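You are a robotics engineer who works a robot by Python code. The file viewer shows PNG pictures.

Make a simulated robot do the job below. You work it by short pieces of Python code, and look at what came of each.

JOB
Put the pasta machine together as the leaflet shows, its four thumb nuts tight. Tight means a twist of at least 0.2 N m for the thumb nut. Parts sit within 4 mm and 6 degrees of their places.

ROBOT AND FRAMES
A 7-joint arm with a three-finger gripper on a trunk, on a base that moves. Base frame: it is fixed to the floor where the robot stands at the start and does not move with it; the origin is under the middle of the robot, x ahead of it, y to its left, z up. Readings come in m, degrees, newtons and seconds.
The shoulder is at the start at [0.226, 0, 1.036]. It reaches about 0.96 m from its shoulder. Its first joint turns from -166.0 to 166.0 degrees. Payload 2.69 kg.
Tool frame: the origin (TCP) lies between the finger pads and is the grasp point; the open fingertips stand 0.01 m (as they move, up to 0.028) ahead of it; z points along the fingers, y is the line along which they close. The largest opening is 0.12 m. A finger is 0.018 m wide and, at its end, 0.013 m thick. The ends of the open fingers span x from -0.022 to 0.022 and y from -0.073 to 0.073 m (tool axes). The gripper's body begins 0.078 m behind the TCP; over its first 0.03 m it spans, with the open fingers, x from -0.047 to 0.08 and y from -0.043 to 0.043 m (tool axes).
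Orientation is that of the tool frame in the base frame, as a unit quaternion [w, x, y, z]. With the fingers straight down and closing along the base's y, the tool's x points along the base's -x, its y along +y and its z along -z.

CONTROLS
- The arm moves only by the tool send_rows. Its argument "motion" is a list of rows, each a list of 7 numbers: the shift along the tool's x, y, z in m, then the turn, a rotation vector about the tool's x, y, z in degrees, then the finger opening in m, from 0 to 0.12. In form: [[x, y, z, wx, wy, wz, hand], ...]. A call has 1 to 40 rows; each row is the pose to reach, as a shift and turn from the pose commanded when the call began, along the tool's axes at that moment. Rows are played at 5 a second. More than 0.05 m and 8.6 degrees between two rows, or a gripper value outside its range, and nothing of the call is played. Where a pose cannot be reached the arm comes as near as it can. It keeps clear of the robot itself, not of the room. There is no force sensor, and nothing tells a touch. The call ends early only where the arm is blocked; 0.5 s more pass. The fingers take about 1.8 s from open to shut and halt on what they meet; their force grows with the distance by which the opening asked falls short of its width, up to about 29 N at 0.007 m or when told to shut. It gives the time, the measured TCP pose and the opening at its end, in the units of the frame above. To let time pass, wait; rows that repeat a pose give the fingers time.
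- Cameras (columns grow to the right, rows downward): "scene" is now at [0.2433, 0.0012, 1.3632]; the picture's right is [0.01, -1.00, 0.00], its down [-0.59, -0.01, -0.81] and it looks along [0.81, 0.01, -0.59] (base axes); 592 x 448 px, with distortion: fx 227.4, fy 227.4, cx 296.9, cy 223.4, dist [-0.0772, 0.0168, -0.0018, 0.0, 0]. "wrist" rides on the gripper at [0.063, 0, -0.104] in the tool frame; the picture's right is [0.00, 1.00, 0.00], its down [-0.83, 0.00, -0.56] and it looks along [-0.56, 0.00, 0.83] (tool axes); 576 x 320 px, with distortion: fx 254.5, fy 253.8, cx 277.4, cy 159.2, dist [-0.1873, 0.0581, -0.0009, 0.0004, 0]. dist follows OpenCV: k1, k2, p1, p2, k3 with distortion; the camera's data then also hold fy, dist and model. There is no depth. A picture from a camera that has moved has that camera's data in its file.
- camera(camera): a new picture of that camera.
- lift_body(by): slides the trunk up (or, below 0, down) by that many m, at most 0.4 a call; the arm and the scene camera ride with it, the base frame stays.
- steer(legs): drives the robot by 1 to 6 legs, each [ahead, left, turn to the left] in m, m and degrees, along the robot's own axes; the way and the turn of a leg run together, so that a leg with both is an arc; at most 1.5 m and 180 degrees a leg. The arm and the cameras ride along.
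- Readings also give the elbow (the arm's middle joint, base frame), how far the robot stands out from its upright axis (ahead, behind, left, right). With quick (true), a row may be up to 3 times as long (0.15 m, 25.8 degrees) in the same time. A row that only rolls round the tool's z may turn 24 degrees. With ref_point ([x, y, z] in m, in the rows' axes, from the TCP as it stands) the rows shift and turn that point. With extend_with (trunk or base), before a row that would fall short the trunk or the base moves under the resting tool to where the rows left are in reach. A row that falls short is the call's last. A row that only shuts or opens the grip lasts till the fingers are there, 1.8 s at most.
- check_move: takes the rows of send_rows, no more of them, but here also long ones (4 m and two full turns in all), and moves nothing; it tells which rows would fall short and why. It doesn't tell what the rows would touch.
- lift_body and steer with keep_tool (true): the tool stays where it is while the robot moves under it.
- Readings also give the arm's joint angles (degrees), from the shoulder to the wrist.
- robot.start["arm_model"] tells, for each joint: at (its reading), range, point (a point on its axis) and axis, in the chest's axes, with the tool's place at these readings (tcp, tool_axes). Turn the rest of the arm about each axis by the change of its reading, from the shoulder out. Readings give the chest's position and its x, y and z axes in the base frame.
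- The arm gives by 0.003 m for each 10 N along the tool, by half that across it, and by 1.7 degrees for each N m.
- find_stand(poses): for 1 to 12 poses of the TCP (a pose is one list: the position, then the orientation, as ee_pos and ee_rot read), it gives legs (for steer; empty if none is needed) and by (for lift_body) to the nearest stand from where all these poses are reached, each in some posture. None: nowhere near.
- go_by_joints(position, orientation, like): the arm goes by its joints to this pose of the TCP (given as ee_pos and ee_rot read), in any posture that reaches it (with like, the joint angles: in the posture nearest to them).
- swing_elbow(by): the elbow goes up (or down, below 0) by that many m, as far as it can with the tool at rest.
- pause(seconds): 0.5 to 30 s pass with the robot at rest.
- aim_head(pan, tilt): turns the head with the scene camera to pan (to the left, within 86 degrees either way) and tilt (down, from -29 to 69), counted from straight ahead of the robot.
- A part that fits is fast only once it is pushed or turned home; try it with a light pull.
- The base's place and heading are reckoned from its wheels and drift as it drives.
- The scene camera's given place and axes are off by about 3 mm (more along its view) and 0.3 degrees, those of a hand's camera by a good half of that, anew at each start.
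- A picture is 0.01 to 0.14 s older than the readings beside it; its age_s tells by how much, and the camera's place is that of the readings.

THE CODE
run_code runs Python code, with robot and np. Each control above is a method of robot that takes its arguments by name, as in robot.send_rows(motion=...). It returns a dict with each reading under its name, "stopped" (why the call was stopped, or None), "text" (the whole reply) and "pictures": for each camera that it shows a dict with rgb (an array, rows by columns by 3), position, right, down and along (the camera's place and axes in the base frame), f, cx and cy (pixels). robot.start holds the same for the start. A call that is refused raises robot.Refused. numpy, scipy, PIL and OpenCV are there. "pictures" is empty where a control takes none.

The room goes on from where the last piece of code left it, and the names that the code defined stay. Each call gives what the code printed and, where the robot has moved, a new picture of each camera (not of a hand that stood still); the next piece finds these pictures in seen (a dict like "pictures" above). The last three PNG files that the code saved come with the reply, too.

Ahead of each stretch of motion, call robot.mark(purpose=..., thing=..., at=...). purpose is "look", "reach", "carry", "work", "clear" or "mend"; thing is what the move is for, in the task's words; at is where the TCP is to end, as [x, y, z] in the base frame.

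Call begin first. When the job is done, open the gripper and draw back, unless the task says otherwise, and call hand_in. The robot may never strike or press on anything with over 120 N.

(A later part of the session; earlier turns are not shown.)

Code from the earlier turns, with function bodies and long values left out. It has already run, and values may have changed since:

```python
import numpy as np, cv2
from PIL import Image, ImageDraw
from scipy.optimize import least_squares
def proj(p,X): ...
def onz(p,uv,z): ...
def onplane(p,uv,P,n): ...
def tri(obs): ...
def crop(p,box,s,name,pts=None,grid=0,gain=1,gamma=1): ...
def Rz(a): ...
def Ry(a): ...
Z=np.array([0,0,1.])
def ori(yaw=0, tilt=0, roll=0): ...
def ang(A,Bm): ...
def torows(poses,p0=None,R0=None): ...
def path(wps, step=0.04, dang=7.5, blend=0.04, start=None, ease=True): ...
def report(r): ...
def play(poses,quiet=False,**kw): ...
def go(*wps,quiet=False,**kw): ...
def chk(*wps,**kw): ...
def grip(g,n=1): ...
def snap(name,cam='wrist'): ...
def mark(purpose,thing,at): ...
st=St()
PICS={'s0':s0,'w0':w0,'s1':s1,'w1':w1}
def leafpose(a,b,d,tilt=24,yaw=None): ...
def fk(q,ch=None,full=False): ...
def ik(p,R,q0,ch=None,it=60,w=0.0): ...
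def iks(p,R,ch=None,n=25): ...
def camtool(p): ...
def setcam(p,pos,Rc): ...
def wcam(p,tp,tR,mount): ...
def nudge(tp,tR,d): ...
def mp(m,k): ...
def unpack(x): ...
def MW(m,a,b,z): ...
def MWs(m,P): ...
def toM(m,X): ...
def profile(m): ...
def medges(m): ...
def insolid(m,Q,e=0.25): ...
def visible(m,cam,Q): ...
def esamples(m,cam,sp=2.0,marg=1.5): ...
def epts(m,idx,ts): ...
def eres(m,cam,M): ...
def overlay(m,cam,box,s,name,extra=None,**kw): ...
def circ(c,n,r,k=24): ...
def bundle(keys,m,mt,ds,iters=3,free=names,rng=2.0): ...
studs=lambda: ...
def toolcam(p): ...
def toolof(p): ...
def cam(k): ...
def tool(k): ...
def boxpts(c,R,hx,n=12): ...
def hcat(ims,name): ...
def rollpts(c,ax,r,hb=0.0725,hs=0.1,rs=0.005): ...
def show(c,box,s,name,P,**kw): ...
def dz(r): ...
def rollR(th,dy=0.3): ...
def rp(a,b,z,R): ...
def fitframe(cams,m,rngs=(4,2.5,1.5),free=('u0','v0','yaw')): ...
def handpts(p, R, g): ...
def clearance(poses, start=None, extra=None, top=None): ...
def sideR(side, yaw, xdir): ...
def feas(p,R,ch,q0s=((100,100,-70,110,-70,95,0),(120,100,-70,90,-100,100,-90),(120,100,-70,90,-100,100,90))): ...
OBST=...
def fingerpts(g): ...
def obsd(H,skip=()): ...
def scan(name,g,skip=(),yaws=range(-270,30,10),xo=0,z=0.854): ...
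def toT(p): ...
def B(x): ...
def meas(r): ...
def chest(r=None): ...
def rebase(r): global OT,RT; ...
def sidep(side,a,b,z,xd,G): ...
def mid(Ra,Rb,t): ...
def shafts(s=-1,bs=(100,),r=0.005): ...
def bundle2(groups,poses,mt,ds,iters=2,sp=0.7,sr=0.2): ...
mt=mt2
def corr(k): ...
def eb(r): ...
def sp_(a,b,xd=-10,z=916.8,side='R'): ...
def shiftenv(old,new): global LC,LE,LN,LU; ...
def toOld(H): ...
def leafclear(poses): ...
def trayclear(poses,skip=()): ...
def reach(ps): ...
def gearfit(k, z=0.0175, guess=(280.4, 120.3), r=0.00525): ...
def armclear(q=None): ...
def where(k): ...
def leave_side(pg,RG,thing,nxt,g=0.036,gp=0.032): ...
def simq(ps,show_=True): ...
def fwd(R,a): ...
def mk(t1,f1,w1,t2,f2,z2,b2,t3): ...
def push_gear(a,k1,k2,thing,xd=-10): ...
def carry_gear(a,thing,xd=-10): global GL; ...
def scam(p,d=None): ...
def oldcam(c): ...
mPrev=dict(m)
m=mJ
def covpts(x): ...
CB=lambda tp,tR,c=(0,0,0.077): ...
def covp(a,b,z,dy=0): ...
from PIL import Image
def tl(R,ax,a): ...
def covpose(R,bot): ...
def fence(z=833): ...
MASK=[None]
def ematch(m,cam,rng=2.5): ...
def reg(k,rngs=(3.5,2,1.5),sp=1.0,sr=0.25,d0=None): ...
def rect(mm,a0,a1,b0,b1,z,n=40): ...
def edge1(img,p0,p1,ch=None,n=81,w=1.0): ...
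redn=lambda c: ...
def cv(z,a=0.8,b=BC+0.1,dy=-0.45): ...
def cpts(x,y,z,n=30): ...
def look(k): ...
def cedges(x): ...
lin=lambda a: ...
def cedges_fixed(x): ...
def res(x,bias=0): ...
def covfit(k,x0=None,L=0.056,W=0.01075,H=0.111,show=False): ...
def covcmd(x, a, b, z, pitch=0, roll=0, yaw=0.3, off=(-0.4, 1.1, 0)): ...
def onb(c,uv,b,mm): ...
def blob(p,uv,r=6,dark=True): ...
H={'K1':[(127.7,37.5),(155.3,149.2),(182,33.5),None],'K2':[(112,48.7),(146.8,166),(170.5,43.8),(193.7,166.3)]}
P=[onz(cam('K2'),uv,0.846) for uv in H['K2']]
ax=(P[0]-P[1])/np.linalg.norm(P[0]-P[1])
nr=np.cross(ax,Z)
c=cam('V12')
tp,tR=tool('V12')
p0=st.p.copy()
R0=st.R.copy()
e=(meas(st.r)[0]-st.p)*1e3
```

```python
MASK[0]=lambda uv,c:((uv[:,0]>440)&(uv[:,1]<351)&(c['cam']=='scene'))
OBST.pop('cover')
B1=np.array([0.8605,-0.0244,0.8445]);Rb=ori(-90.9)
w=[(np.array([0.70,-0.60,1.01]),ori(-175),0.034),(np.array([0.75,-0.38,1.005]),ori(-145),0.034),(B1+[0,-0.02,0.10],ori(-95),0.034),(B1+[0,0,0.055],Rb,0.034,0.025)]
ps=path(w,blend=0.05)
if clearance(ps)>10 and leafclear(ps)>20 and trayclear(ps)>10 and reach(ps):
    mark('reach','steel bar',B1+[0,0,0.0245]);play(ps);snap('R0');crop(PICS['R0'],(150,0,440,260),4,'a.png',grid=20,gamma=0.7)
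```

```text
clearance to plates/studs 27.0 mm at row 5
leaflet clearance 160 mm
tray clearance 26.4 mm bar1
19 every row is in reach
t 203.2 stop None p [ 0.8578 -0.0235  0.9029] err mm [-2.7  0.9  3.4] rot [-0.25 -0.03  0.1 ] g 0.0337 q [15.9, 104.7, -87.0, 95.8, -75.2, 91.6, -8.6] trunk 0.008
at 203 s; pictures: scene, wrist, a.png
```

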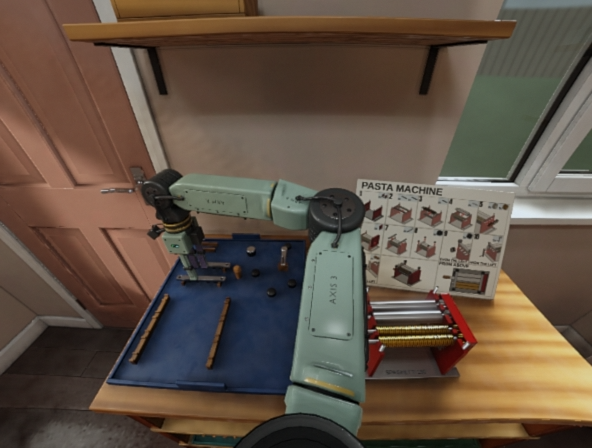

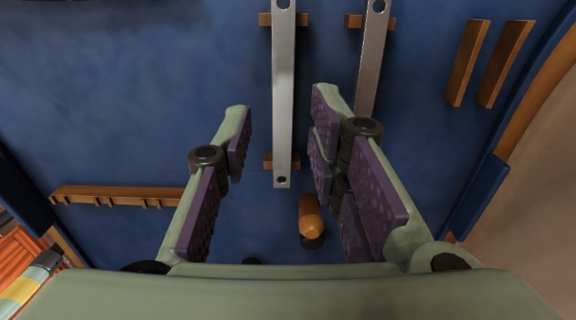

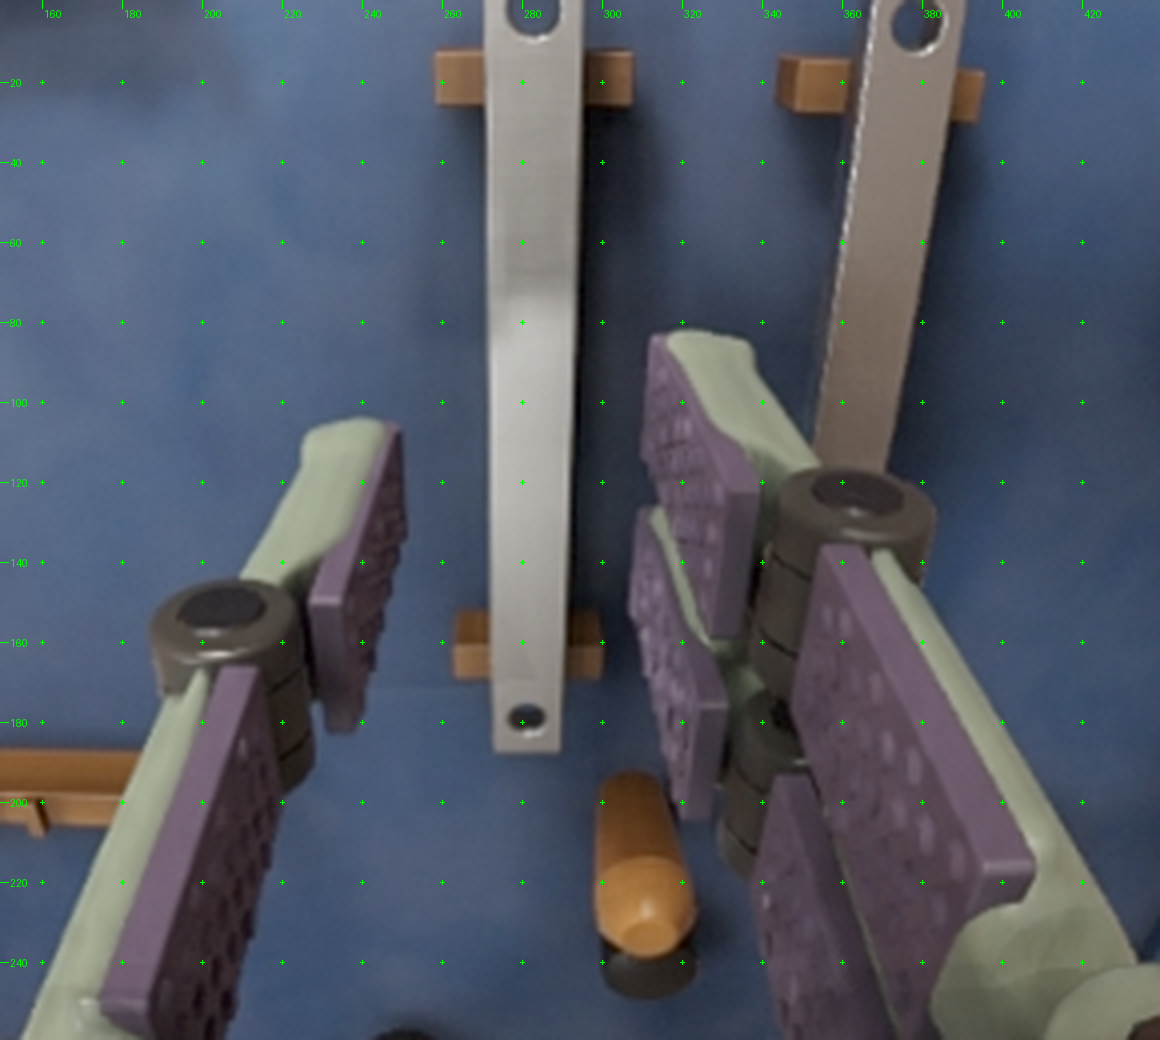

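```python
def holes(k,uvs,sp=0.1263):
    c=cam(k)
    f=lambda z:np.linalg.norm(onz(c,uvs[0],z[0])-onz(c,uvs[1],z[0]))-sp
    z=least_squares(f,[0.845]).x[0];return onz(c,uvs[0],z),onz(c,uvs[1],z)
h0,h1=holes('R0',[(282.6,2.3),(281,178.7)]);print(h0,h1)
c=cam('R0');z=h0[2]
print('hole dia',np.linalg.norm(onz(c,(275.8,2.3),z)-onz(c,(289.4,2.3),z)),'width',np.linalg.norm(onz(c,(270.5,20),z)-onz(c,(295.3,20),z)),'end',onz(c,(281,187.5),z)-h1)
print('bar2 hole',onz(c,(378.7,6),z))
yb=np.degrees(np.arctan2(-(h0-h1)[0],(h0-h1)[1]));print(yb)
print('handle top',tri([(cam('R0'),(311,233)),(cam('K2'),(173,203))]))
```

```text
[0.8633 0.0374 0.8435] [ 0.8617 -0.0889  0.8435]
hole dia 0.007712457847355211 width 0.014410772352469445 end [-0.     -0.0093  0.    ]
bar2 hole [0.9193 0.0368 0.8435]
-0.7337428884354973
handle top (array([ 0.887 , -0.1279,  0.8639]), array([3.3927, 2.5247]))
at 203 s; pictures: none, as the robot has not moved
```

```python
Rb=ori(-90+yb-0.2);cen=(h0+h1)/2
pg=cen+Rb@[0.007,-0.0004,0];pg[2]=0.8675
go((pg+[0,0,0.012],Rb,0.027,0.02),(pg,Rb,0.026,0.012),blend=0.005)
r=grip(0);snap('R1');crop(PICS['R1'],(200,0,360,230),5,'a.png',grid=20,gamma=0.7)
```

```text
t 204.4 stop None p [ 0.8597 -0.0188  0.8705] err mm [-2.5 -0.1  3. ] rot [-0.1  -0.06  0.07] g 0.0264 q [15.1, 102.4, -89.7, 96.1, -77.7, 89.1, -8.2] trunk 0.008
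t 205.4 stop None p [ 0.8596 -0.0188  0.8705] err mm [-2.6 -0.   3. ] rot [-0.1  -0.06  0.13] g 0.014 q [15.1, 102.4, -89.7, 96.1, -77.7, 89.1, -8.2] trunk 0.008
at 205 s; pictures: scene, wrist, a.png
```

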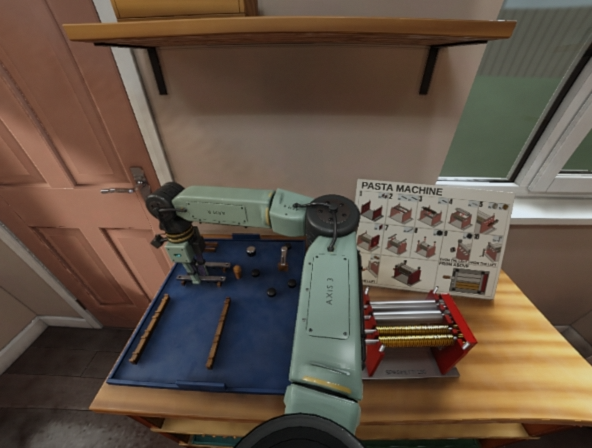

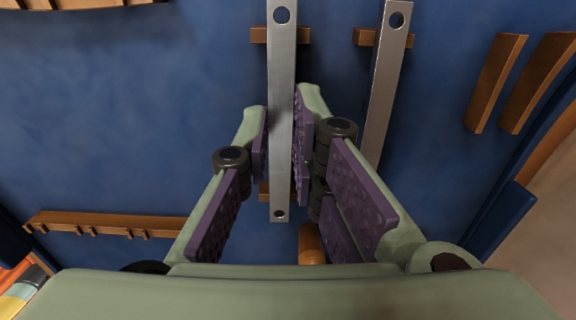

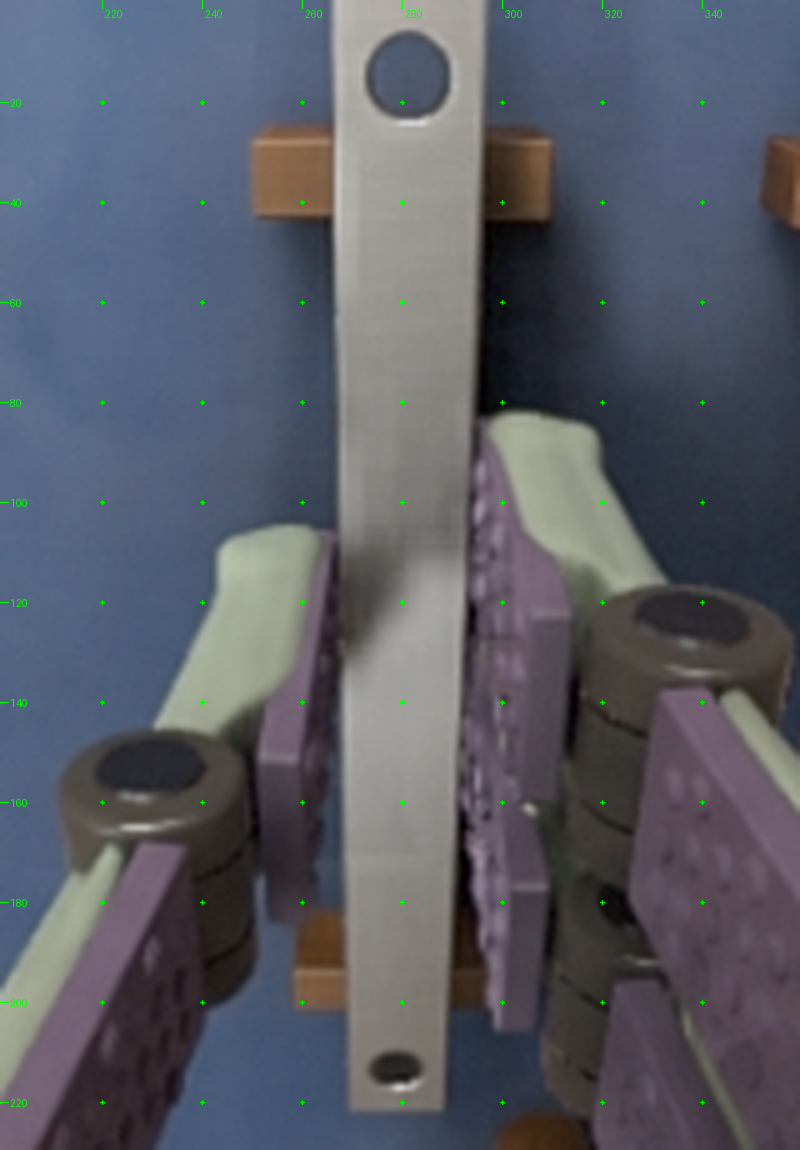

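```python
def inhand(k,uvs):
    tp,tR=tool(k);c=cam(k)
    P=lambda z:[tR.T@(onplane(c,uv,tp+tR[:,2]*z,tR[:,2])-tp) for uv in uvs]
    z=least_squares(lambda z:np.linalg.norm(np.subtract(*P(z[0])))-0.1263,[0.024]).x[0]
    return np.array(P(z))
HB=inhand('R1',[(281.2,14.8),(278.8,213.6)]);print(HB*1e3)
def barp(sb,ztop,da=0,db=0,yaw=0,pitch=0,off=(-0.5,1.0,0.3)):
    # rear hole (top face) at the rear stud, height ztop; pitch>0: front end higher
    d=HB[0]-HB[1];y0=np.degrees(np.arctan2(d[1],d[0]))
    R=Rz(m['yaw']+yaw)@Ry(pitch)@ori(-180)@Rz(-y0)
    return MW(m,63.15+da,sb*78.7+db,ztop)-R@HB[0]-np.array(off)*1e-3,R
def barpts(): 
    c_=HB.mean(0);return np.vstack([boxpts(c_+[0,0,0.0032],np.eye(3),np.array([0.0725,0.007,0.0032]),n=25),boxpts(c_+[0,0,0.012],np.eye(3),np.array([0.045,0.004,0.006]),n=15)])
pE,RE=barp(-1,961.5,pitch=1.0)
print(toM(m,pE+HB@RE.T))
w=[(st.p+[0,0,0.035],st.R,0),(np.array([0.835,-0.12,0.975]),ori(-105),0),(np.array([0.73,-0.38,1.012]),ori(-160),0),(pE+[0,0.0,0.024],RE,0),(pE,RE,0,0.015)]
ps=path(w,blend=0.02);ex=barpts()
c1=clearance(ps[:-2],extra=ex);c3=min(obsd(toOld(p+ex@R.T),('bar1','blk1'))[0] for p,R,g in ps[1:]);print(c3)
if c1>6 and c3>0.01 and leafclear(ps)>20 and reach(ps):
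    mark('carry','steel bar',pE-[0,0,0.017]);play(ps);snap('R2');crop(PICS['R2'],(200,0,360,230),5,'a.png',grid=20,gamma=0.7)
```

```text
[[ 56.5529   0.6721  22.3917]
 [-69.7466   0.3415  22.3917]]
[[ 63.6583 -79.6958 961.2   ]
 [-62.6225 -79.6958 963.4042]]
clearance to plates/studs 18.9 mm at row 14
0.028146341885342933
leaflet clearance 172 mm
20 every row is in reach
t 209.9 stop None p [ 0.6943 -0.6174  0.9858] err mm [ 1.3 -0.8  1.2] rot [0.01 0.17 0.09] g 0.014 q [107.6, 104.9, -69.5, 113.0, -67.5, 103.3, 11.0] trunk 0.008
at 210 s; pictures: scene, wrist, a.png
```

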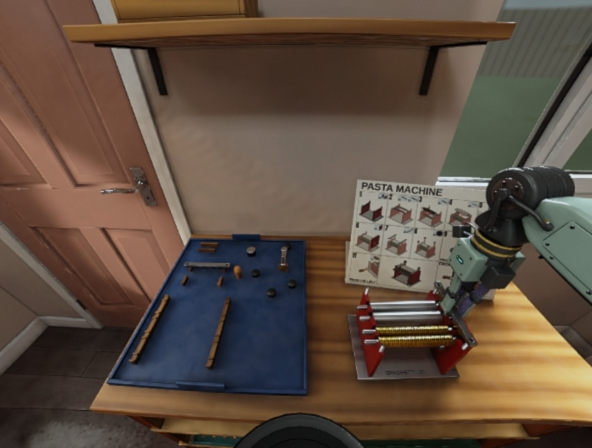

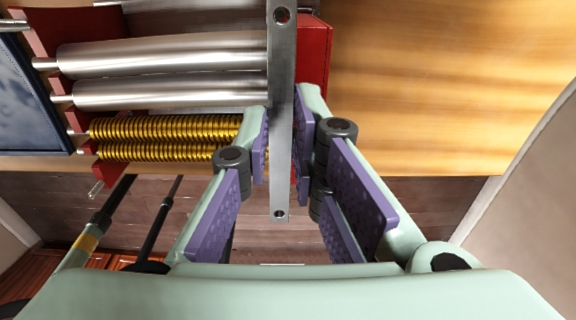

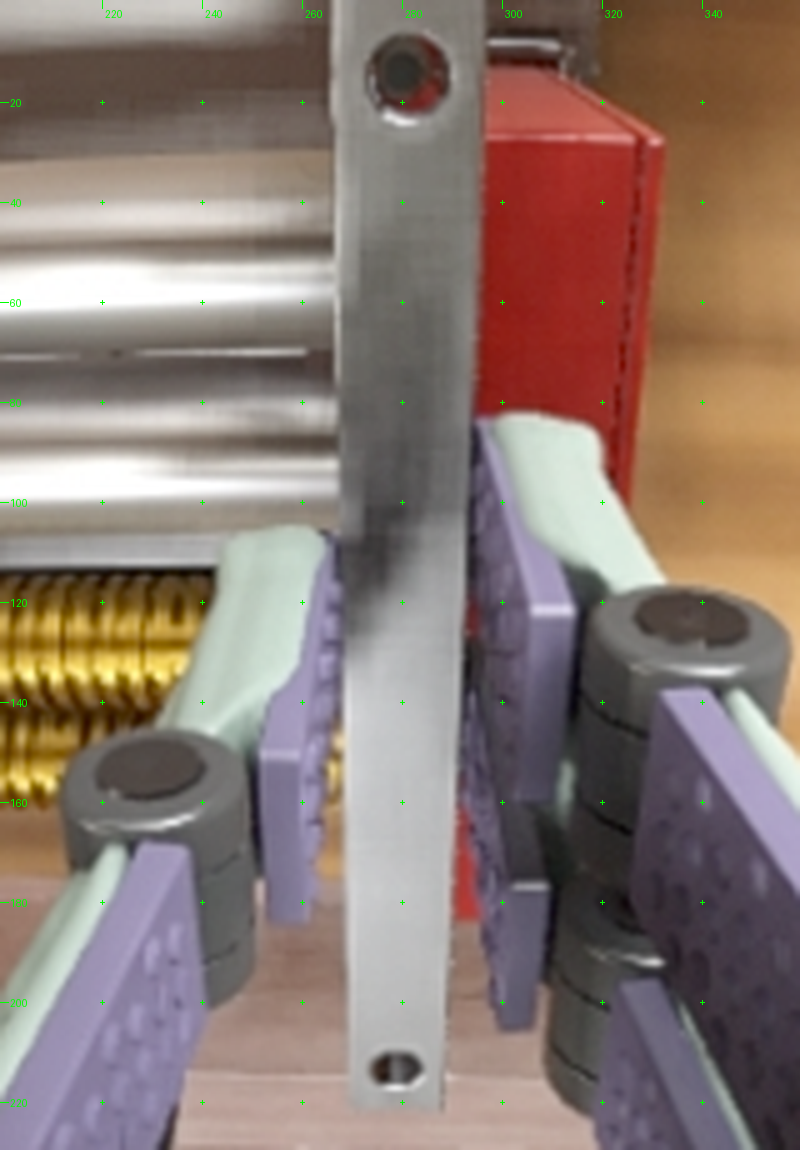

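```python
MASK[0]=lambda uv,c:((uv[:,0]>262)&(c['cam']=='wrist'))|((uv[:,0]>440)&(uv[:,1]<351)&(c['cam']=='scene'))
def lookb(k,sb):
    snap(k) if k not in PICS else None
    e=(PICS[k]['tcp']-PICS[k]['cmd'][0])*1e3;reg(k,d0=np.r_[e*[1,0.5,1]+[-1,1,-1.4],0,0,0]);tp,tR=tool(k)
    print('holes',toM(m,tp+HB@tR.T).round(2).tolist())
    c=cam(k);P=np.vstack([circ(MW(m,63.15,sb*78.7,951.1),Z,0.003,36),circ(tp+tR@HB[0],Z,0.0039,48)])
    hcat([crop(c,(266,0,296,30),22,None,gamma=0.6,grid=5),crop(c,(266,0,296,30),22,None,gamma=0.6,pts=proj(c,P))],'a.png')
lookb('R2',-1)
print(toM(m,onz(cam('R2'),(279.8,13.3),0.9511)))
for k in('V13','V12','V7'): crop(PICS[k],None,1,None)
c=cam('V13');print('front stud top',toM(m,onz(c,(254.3,186.3),0.9511)),toM(m,onz(cam('V5'),(252.5,215.8),0.9511)))
```

```text
reg R2 [-0.09  0.91  0.77  0.15  0.17 -0.13] 117 mad 0.10 ee-cmd [ 1.3 -0.8  1.2]
holes [[63.49, -78.85, 961.81], [-62.78, -78.57, 964.38]]
[ 63.4841 -78.2712 951.1   ]
front stud top [-66.3683 -78.3247 951.1   ] [-64.6301 -78.9242 951.1   ]
at 210 s; pictures: a.png
```

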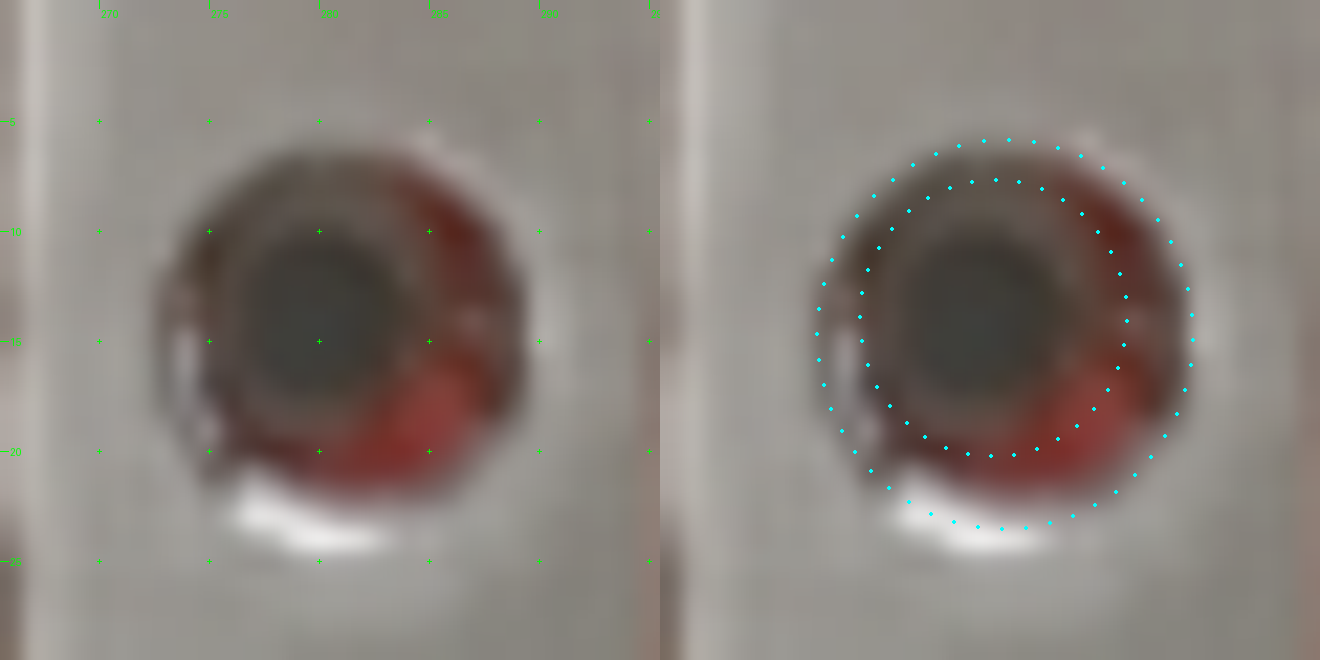

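```python
r=play([(*barp(-1,z,db=0.45,pitch=pt,yaw=0.15),0) for z,pt in((959.5,1.0),(956.5,1.0),(953.5,0.7),(951,0.3),(949,0))])
lookb('R3',-1);crop(PICS['R3'],(200,0,360,230),5,'b.png',grid=20,gamma=0.7)
```

```text
t 211.2 stop None p [ 0.6921 -0.6167  0.9733] err mm [-0.5 -0.4  2.2] rot [0.   0.   0.17] g 0.014 q [108.5, 103.4, -70.2, 114.9, -69.1, 101.6, 11.0] trunk 0.008
reg R3 [-0.71  1.12  0.63 -0.04  0.07 -0.06] 108 mad 0.13 ee-cmd [-0.5 -0.4  2.2]
holes [[62.92, -78.21, 949.26], [-63.38, -78.41, 949.41]]
at 211 s; pictures: scene, wrist, a.png, b.png
```

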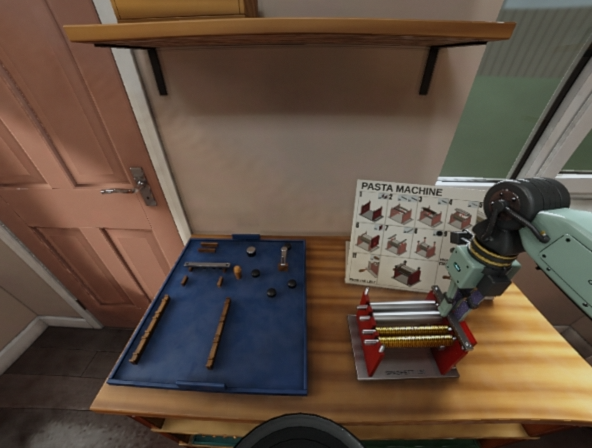

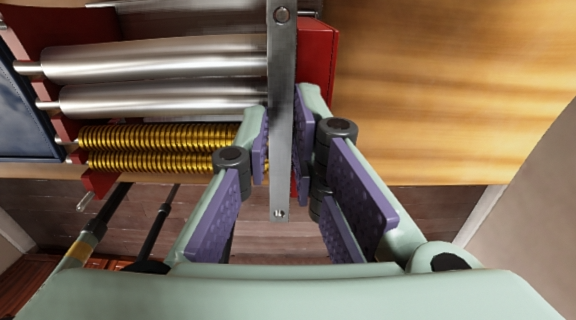

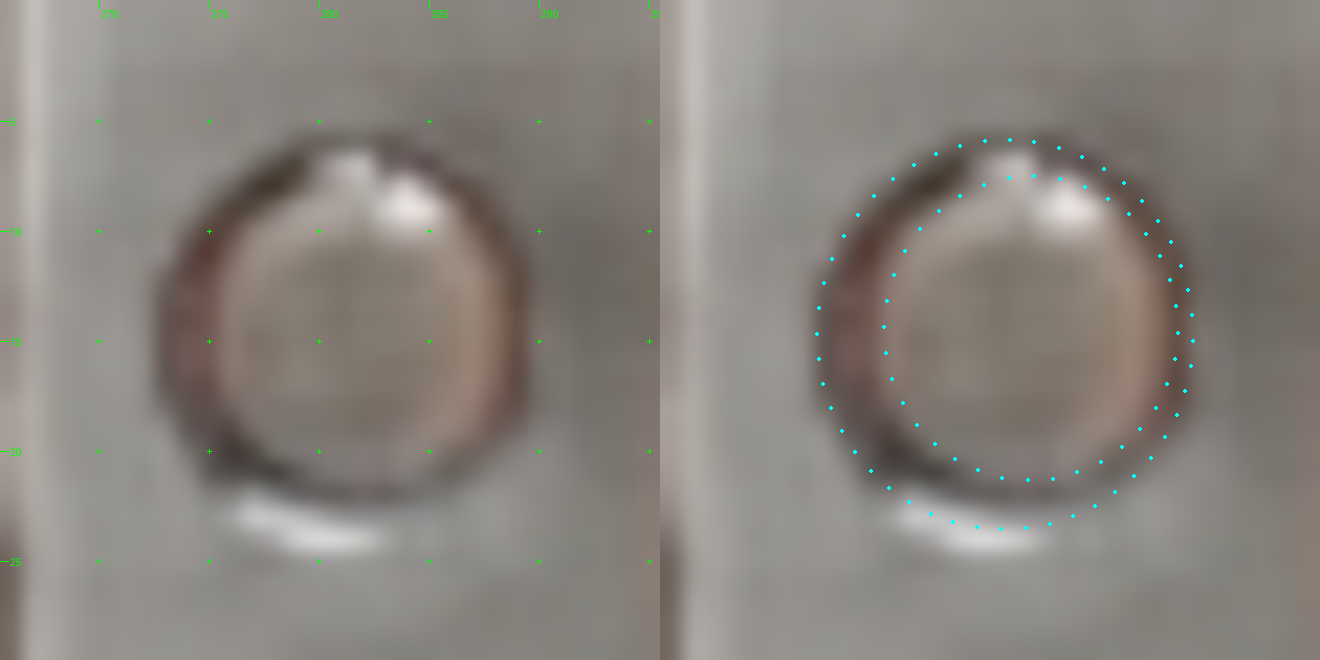

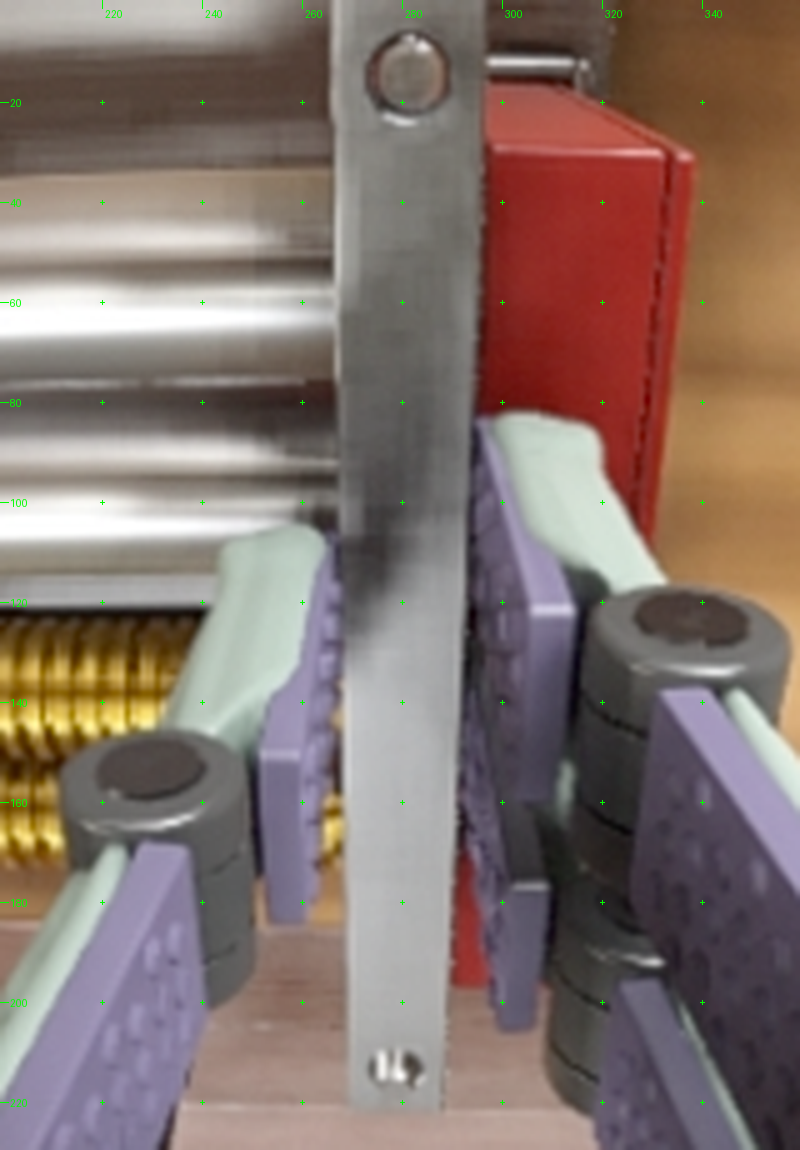

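```python
mark('clear','steel bar',st.p+[0,0,0.03])
p0=st.p.copy();R0=st.R.copy()
r=play([(p0,R0,0.026),(p0+[0,0,0.004],R0,0.03),(p0+[0,0,0.018],R0,0.032),(p0+[0,0,0.03],R0,0.034)])
snap('R4');e=(meas(st.r)[0]-st.p)*1e3;reg('R4',d0=np.r_[e*[1,0.5,1]+[-1,1,-1.4],0,0,0])
c=cam('R4');P=np.vstack([rect(m,-72.5,72.5,-71.7,-85.7,939.2,n=60)])
hcat([crop(c,(240,0,330,210),5,None,gamma=0.7,grid=20),crop(c,(240,0,330,210),5,None,gamma=0.7,pts=proj(c,P))],'a.png')
snap('s24','scene');crop(PICS['s24'],(425,280,495,385),9,'b.png',gamma=0.7)
```

```text
t 213.4 stop None p [ 0.692  -0.617   1.0023] err mm [-0.5 -0.8  1.2] rot [-0.02 -0.11  0.17] g 0.0336 q [108.1, 105.5, -67.5, 112.4, -66.5, 103.8, 10.4] trunk 0.008
reg R4 [-0.8   0.74 -0.18 -0.01 -0.   -0.03] 113 mad 0.12 ee-cmd [-0.5 -0.8  1.2]
at 213 s; pictures: scene, wrist, a.png, b.png
```

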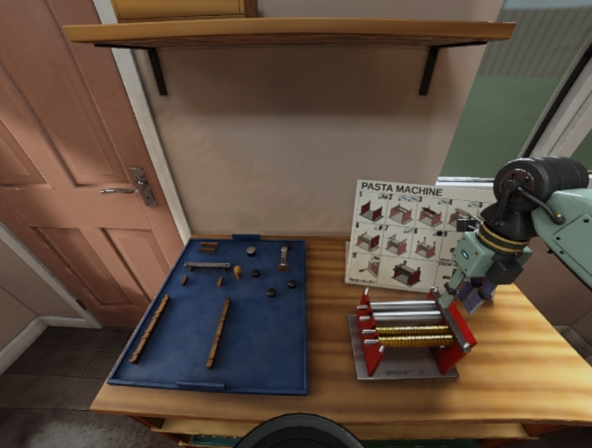

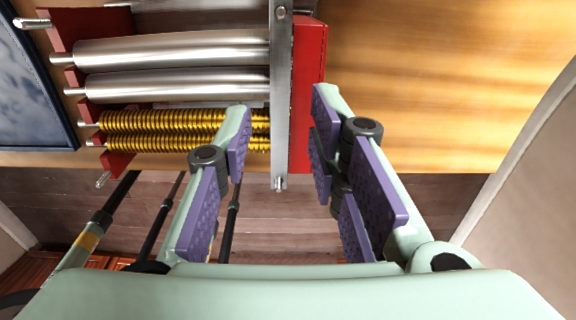

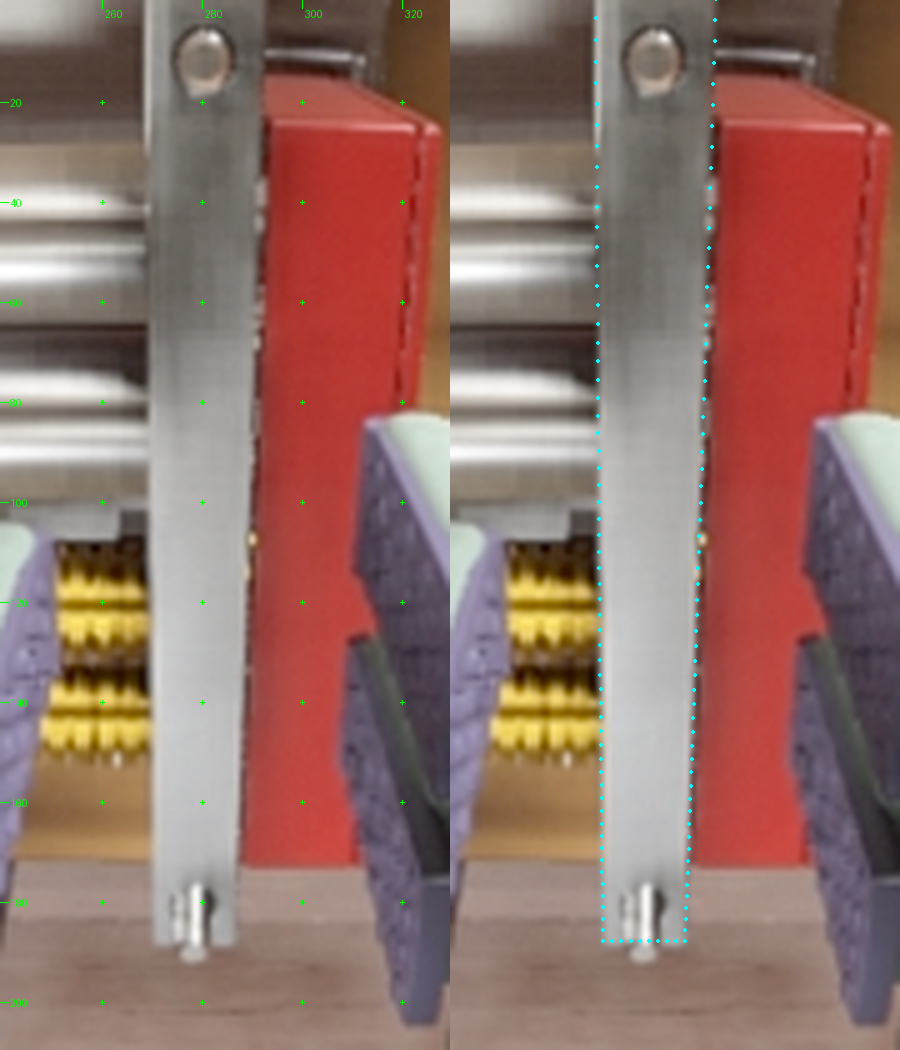

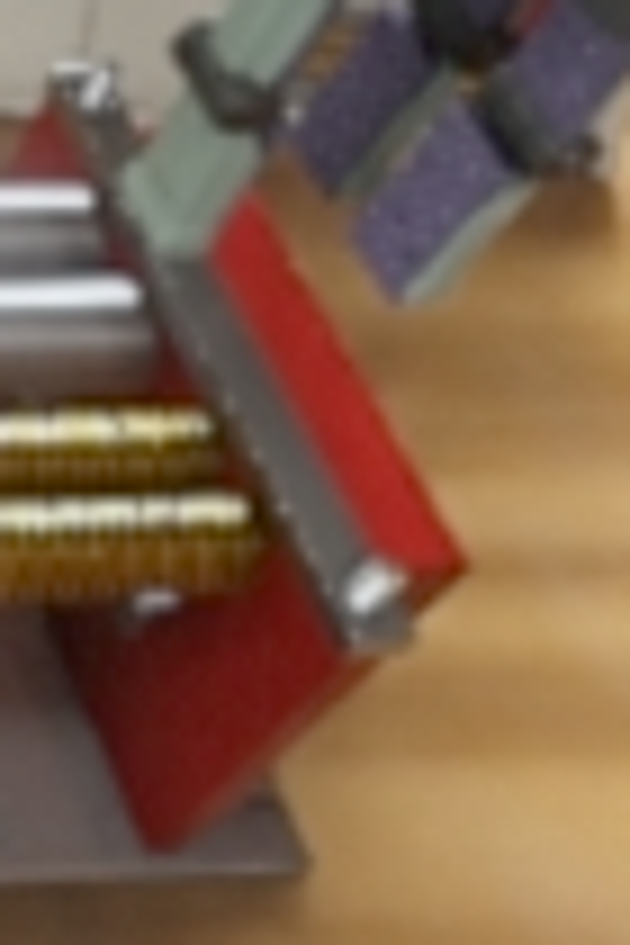

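```python
def rectify(c,O,ex,ey,xr,yr,s=6,gain=1,gamma=0.5):
    X,Y=np.meshgrid(np.arange(xr[0],xr[1],1/s),np.arange(yr[0],yr[1],1/s));P=O+(X.reshape(-1,1)*ex+Y.reshape(-1,1)*ey)*1e-3
    uv=proj(c,P).astype(np.float32).reshape(*X.shape,2);I=cv2.remap(c['rgb'],uv[...,0],uv[...,1],cv2.INTER_CUBIC)
    return Image.fromarray((255*np.clip(gain*(I/255.)**gamma,0,1)).astype(np.uint8))
b2=np.array([0.9183,-0.0263,0.8435]);ims=[]
for c,off in((cam('K2'),0.004),(cam('K1'),0.004),(cam('R0'),-0.004),(cam('R1'),-0.004),(cam('E6') if False else scam(PICS['s24']),-0.004)):
    im=rectify(c,b2+[off,0,0],Rz(-0.9)@[0,1,0],-Z,(-80,80),(-8,28),s=7,gain=1.5);d=ImageDraw.Draw(im)
    for a in(-40.07,-19.57,11.97,37.97): d.line([(a+80)*7,240,(a+80)*7,252],fill=(0,255,0),width=3)
    for a in(-40.07,-19.57,11.97,37.97): d.line([(-a+80)*7,0,(-a+80)*7,12],fill=(255,0,0),width=3)
    ims.append(im)
im=Image.new('RGB',(1120,252*5));[im.paste(i_,(0,252*i)) for i,i_ in enumerate(ims)];im.save('a.png')
```

```text
at 213 s; pictures: a.png
```

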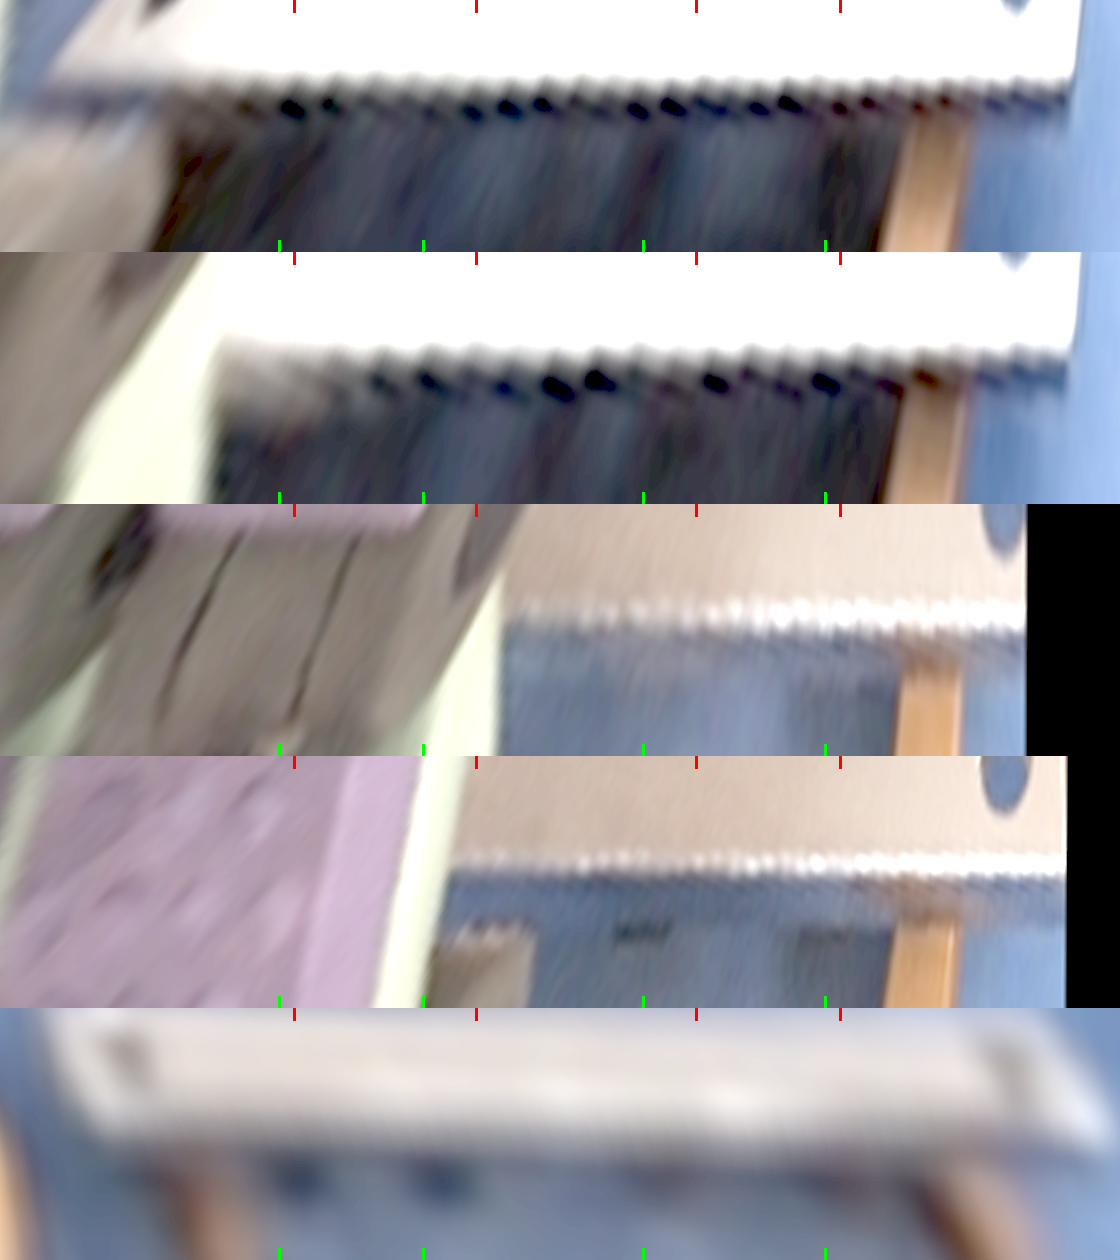

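```python
OBST.pop('bar1')
Rb=ori(-91.1);pg=b2+Rb@[0.007,-0.0004,0]
w=[(np.array([0.705,-0.58,1.01]),ori(-173),0.034),(np.array([0.77,-0.38,1.005]),ori(-145),0.032),(pg+[0,-0.02,0.10],ori(-95),0.03),(pg+[0,0,0.048],Rb,0.03,0.025)]
ps=path(w,blend=0.05)
if clearance(ps)>10 and leafclear(ps)>20 and trayclear(ps)>10 and reach(ps):
    mark('reach','steel bar',pg+[0,0,0.0245]);play(ps);snap('R5');crop(PICS['R5'],(200,0,360,230),5,'a.png',grid=20,gamma=0.7)
```

```text
clearance to plates/studs 26.8 mm at row 5
leaflet clearance 146 mm
tray clearance 18.3 mm bar2
19 every row is in reach
t 217.7 stop None p [ 0.9162 -0.0189  0.8944] err mm [-1.8  0.4  2.9] rot [-0.16  0.03  0.23] g 0.0301 q [12.0, 103.8, -90.1, 83.4, -76.3, 91.5, -17.4] trunk 0.008
at 218 s; pictures: scene, wrist, a.png
```

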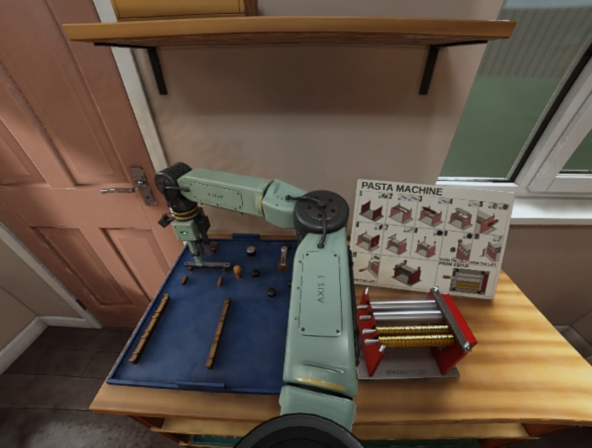

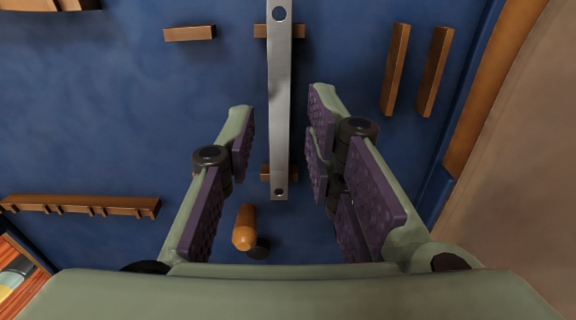

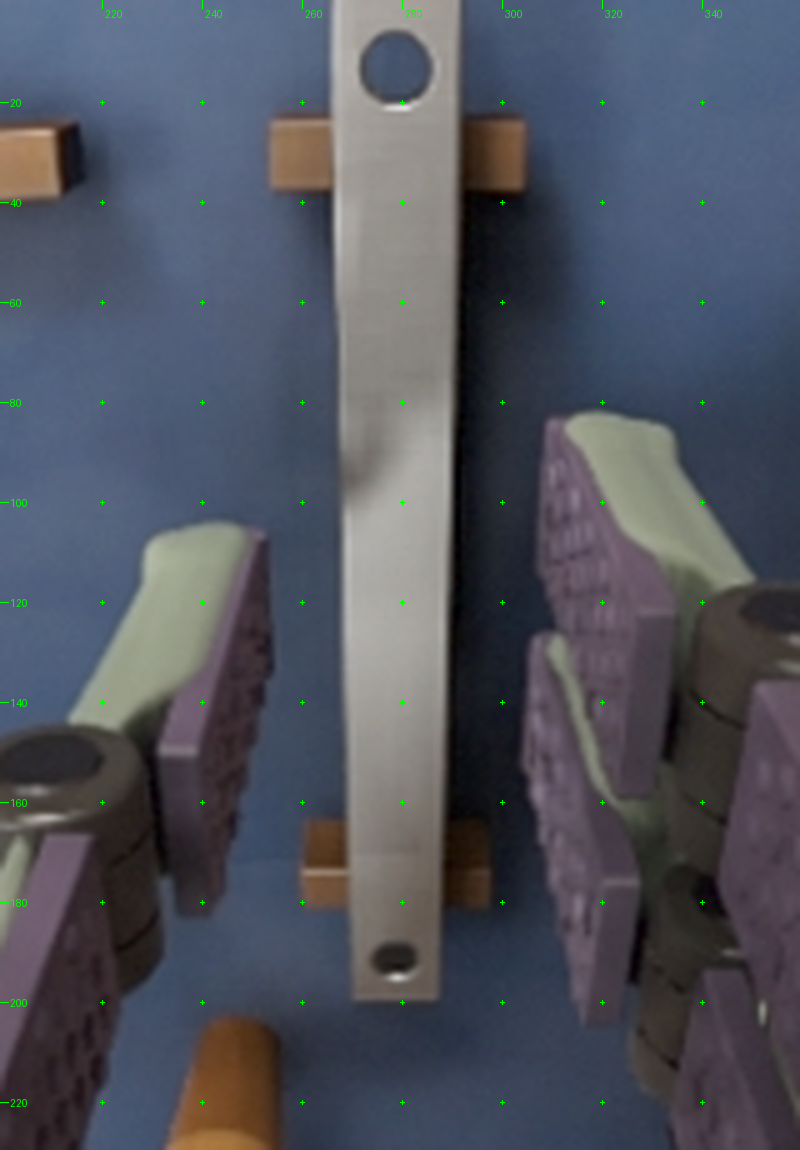

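```python
h0,h1=holes('R5',[(278.7,13.6),(278.6,191.8)]);print(h0,h1);yb=np.degrees(np.arctan2(-(h0-h1)[0],(h0-h1)[1]));print(yb)
Rb=ori(-90+yb-0.2);cen=(h0+h1)/2
pg=cen+Rb@[0.007,-0.0005,0];pg[2]=h0[2]+0.024
go((pg,Rb,0.026,0.014))
r=grip(0);snap('R6');crop(PICS['R6'],(200,0,360,230),5,'a.png',grid=20,gamma=0.7)
```

```text
[0.9188 0.0367 0.8449] [ 0.917  -0.0895  0.8449]
-0.8035470462373991
t 218.5 stop None p [ 0.9145 -0.0187  0.8727] err mm [-3.   0.7  3.8] rot [-0.16  0.03  0.14] g 0.0263 q [12.3, 102.2, -91.5, 84.7, -77.7, 89.7, -16.8] trunk 0.008
t 219.5 stop None p [ 0.9147 -0.0188  0.8727] err mm [-2.8  0.6  3.8] rot [-0.16  0.03  0.14] g 0.0138 q [12.3, 102.2, -91.5, 84.7, -77.7, 89.7, -16.8] trunk 0.008
at 220 s; pictures: scene, wrist, a.png
```

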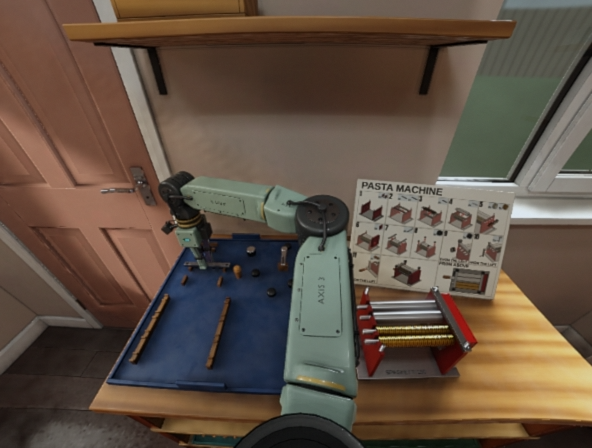

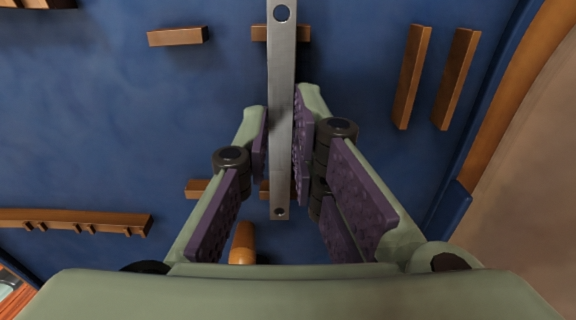

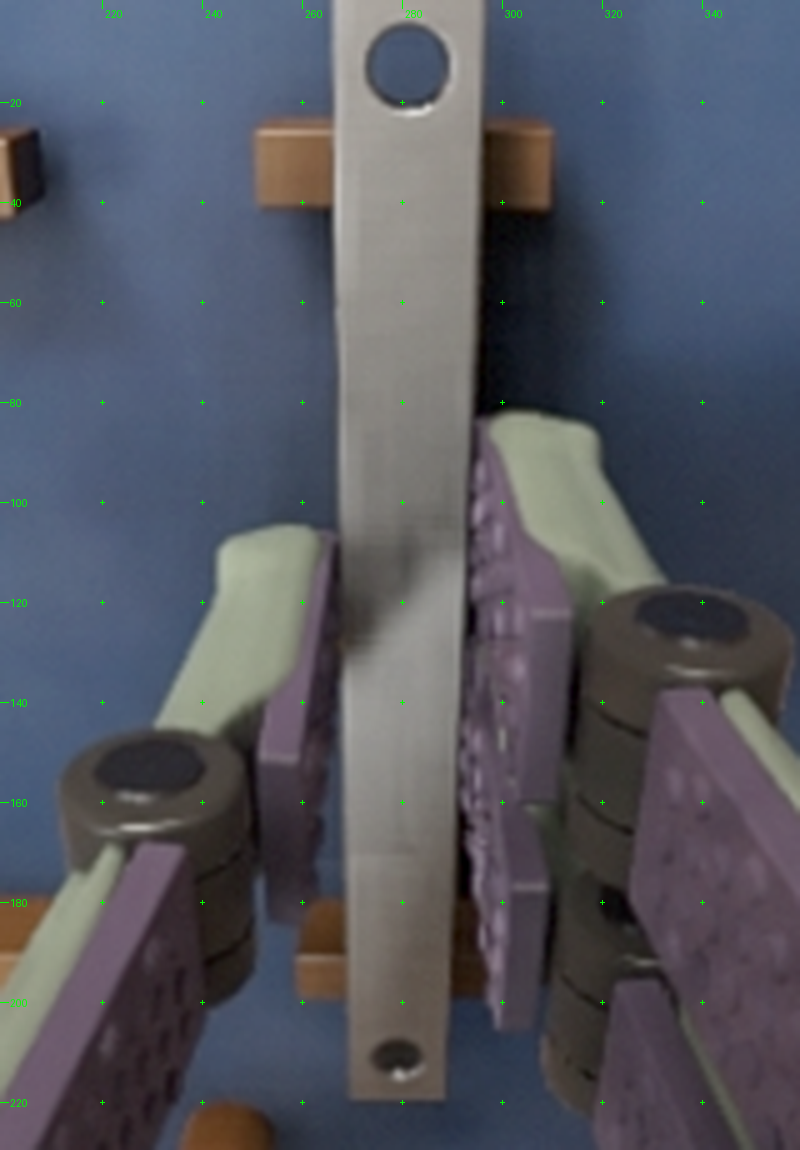

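```python
HB=inhand('R6',[(281.1,13.4),(279.1,211.5)]);print(HB*1e3)
pE,RE=barp(1,961.5,pitch=1.0)
w=[(st.p+[0,0,0.035],st.R,0),(np.array([0.87,-0.13,0.975]),ori(-108),0),(np.array([0.735,-0.36,1.008]),ori(-165),0),(pE+[0,0.0,0.022],RE,0),(pE,RE,0,0.015)]
ps=path(w,blend=0.02);ex=barpts()
c1=clearance(ps[:-2],extra=ex);c3=min(obsd(toOld(p+ex@R.T),('bar2','blk1'))[0] for p,R,g in ps[1:]);print(c3);simq(ps)
if c1>6 and c3>0.01 and leafclear(ps)>20 and reach(ps+[(*barp(1,939),0)]):
    mark('carry','steel bar',pE-[0,0,0.022]);play(ps)
    MASK[0]=lambda uv,c:((uv[:,0]<300)&(uv[:,0]>260)&(c['cam']=='wrist'))|((uv[:,0]>440)&(uv[:,1]<351)&(c['cam']=='scene'))
    lookb('R7',1);overlay(m,cam('R7'),None or (200,0,576,230),3,'b.png',gamma=0.7)
```

```text
[[ 57.103    0.6423  23.944 ]
 [-69.1969   0.5602  23.944 ]]
clearance to plates/studs 18.0 mm at row 14
0.017417267006805792
q min [ 12. 104. -90.  83. -76.  91. -18.] max [ 99. 115. -61. 130. -54. 100.  38.] end [ 99. 108. -63. 130. -58.  98.  38.] elbow [ 0.4  -0.65  1.16] low 1.11
leaflet clearance 192 mm
18 every row is in reach
t 223.5 stop None p [ 0.6943 -0.4601  0.9889] err mm [ 0.6 -1.   2.8] rot [-0.22 -0.37  0.43] g 0.0138 q [97.4, 104.3, -60.8, 129.8, -59.4, 102.4, 39.6] trunk 0.008
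reg R7 [-0.06  0.82  2.77 -0.16 -0.17  0.01] 81 mad 0.10 ee-cmd [ 0.6 -1.   2.8]
holes [[63.67, 78.47, 964.14], [-62.62, 78.45, 965.96]]
at 223 s; pictures: scene, wrist, a.png, b.png
```

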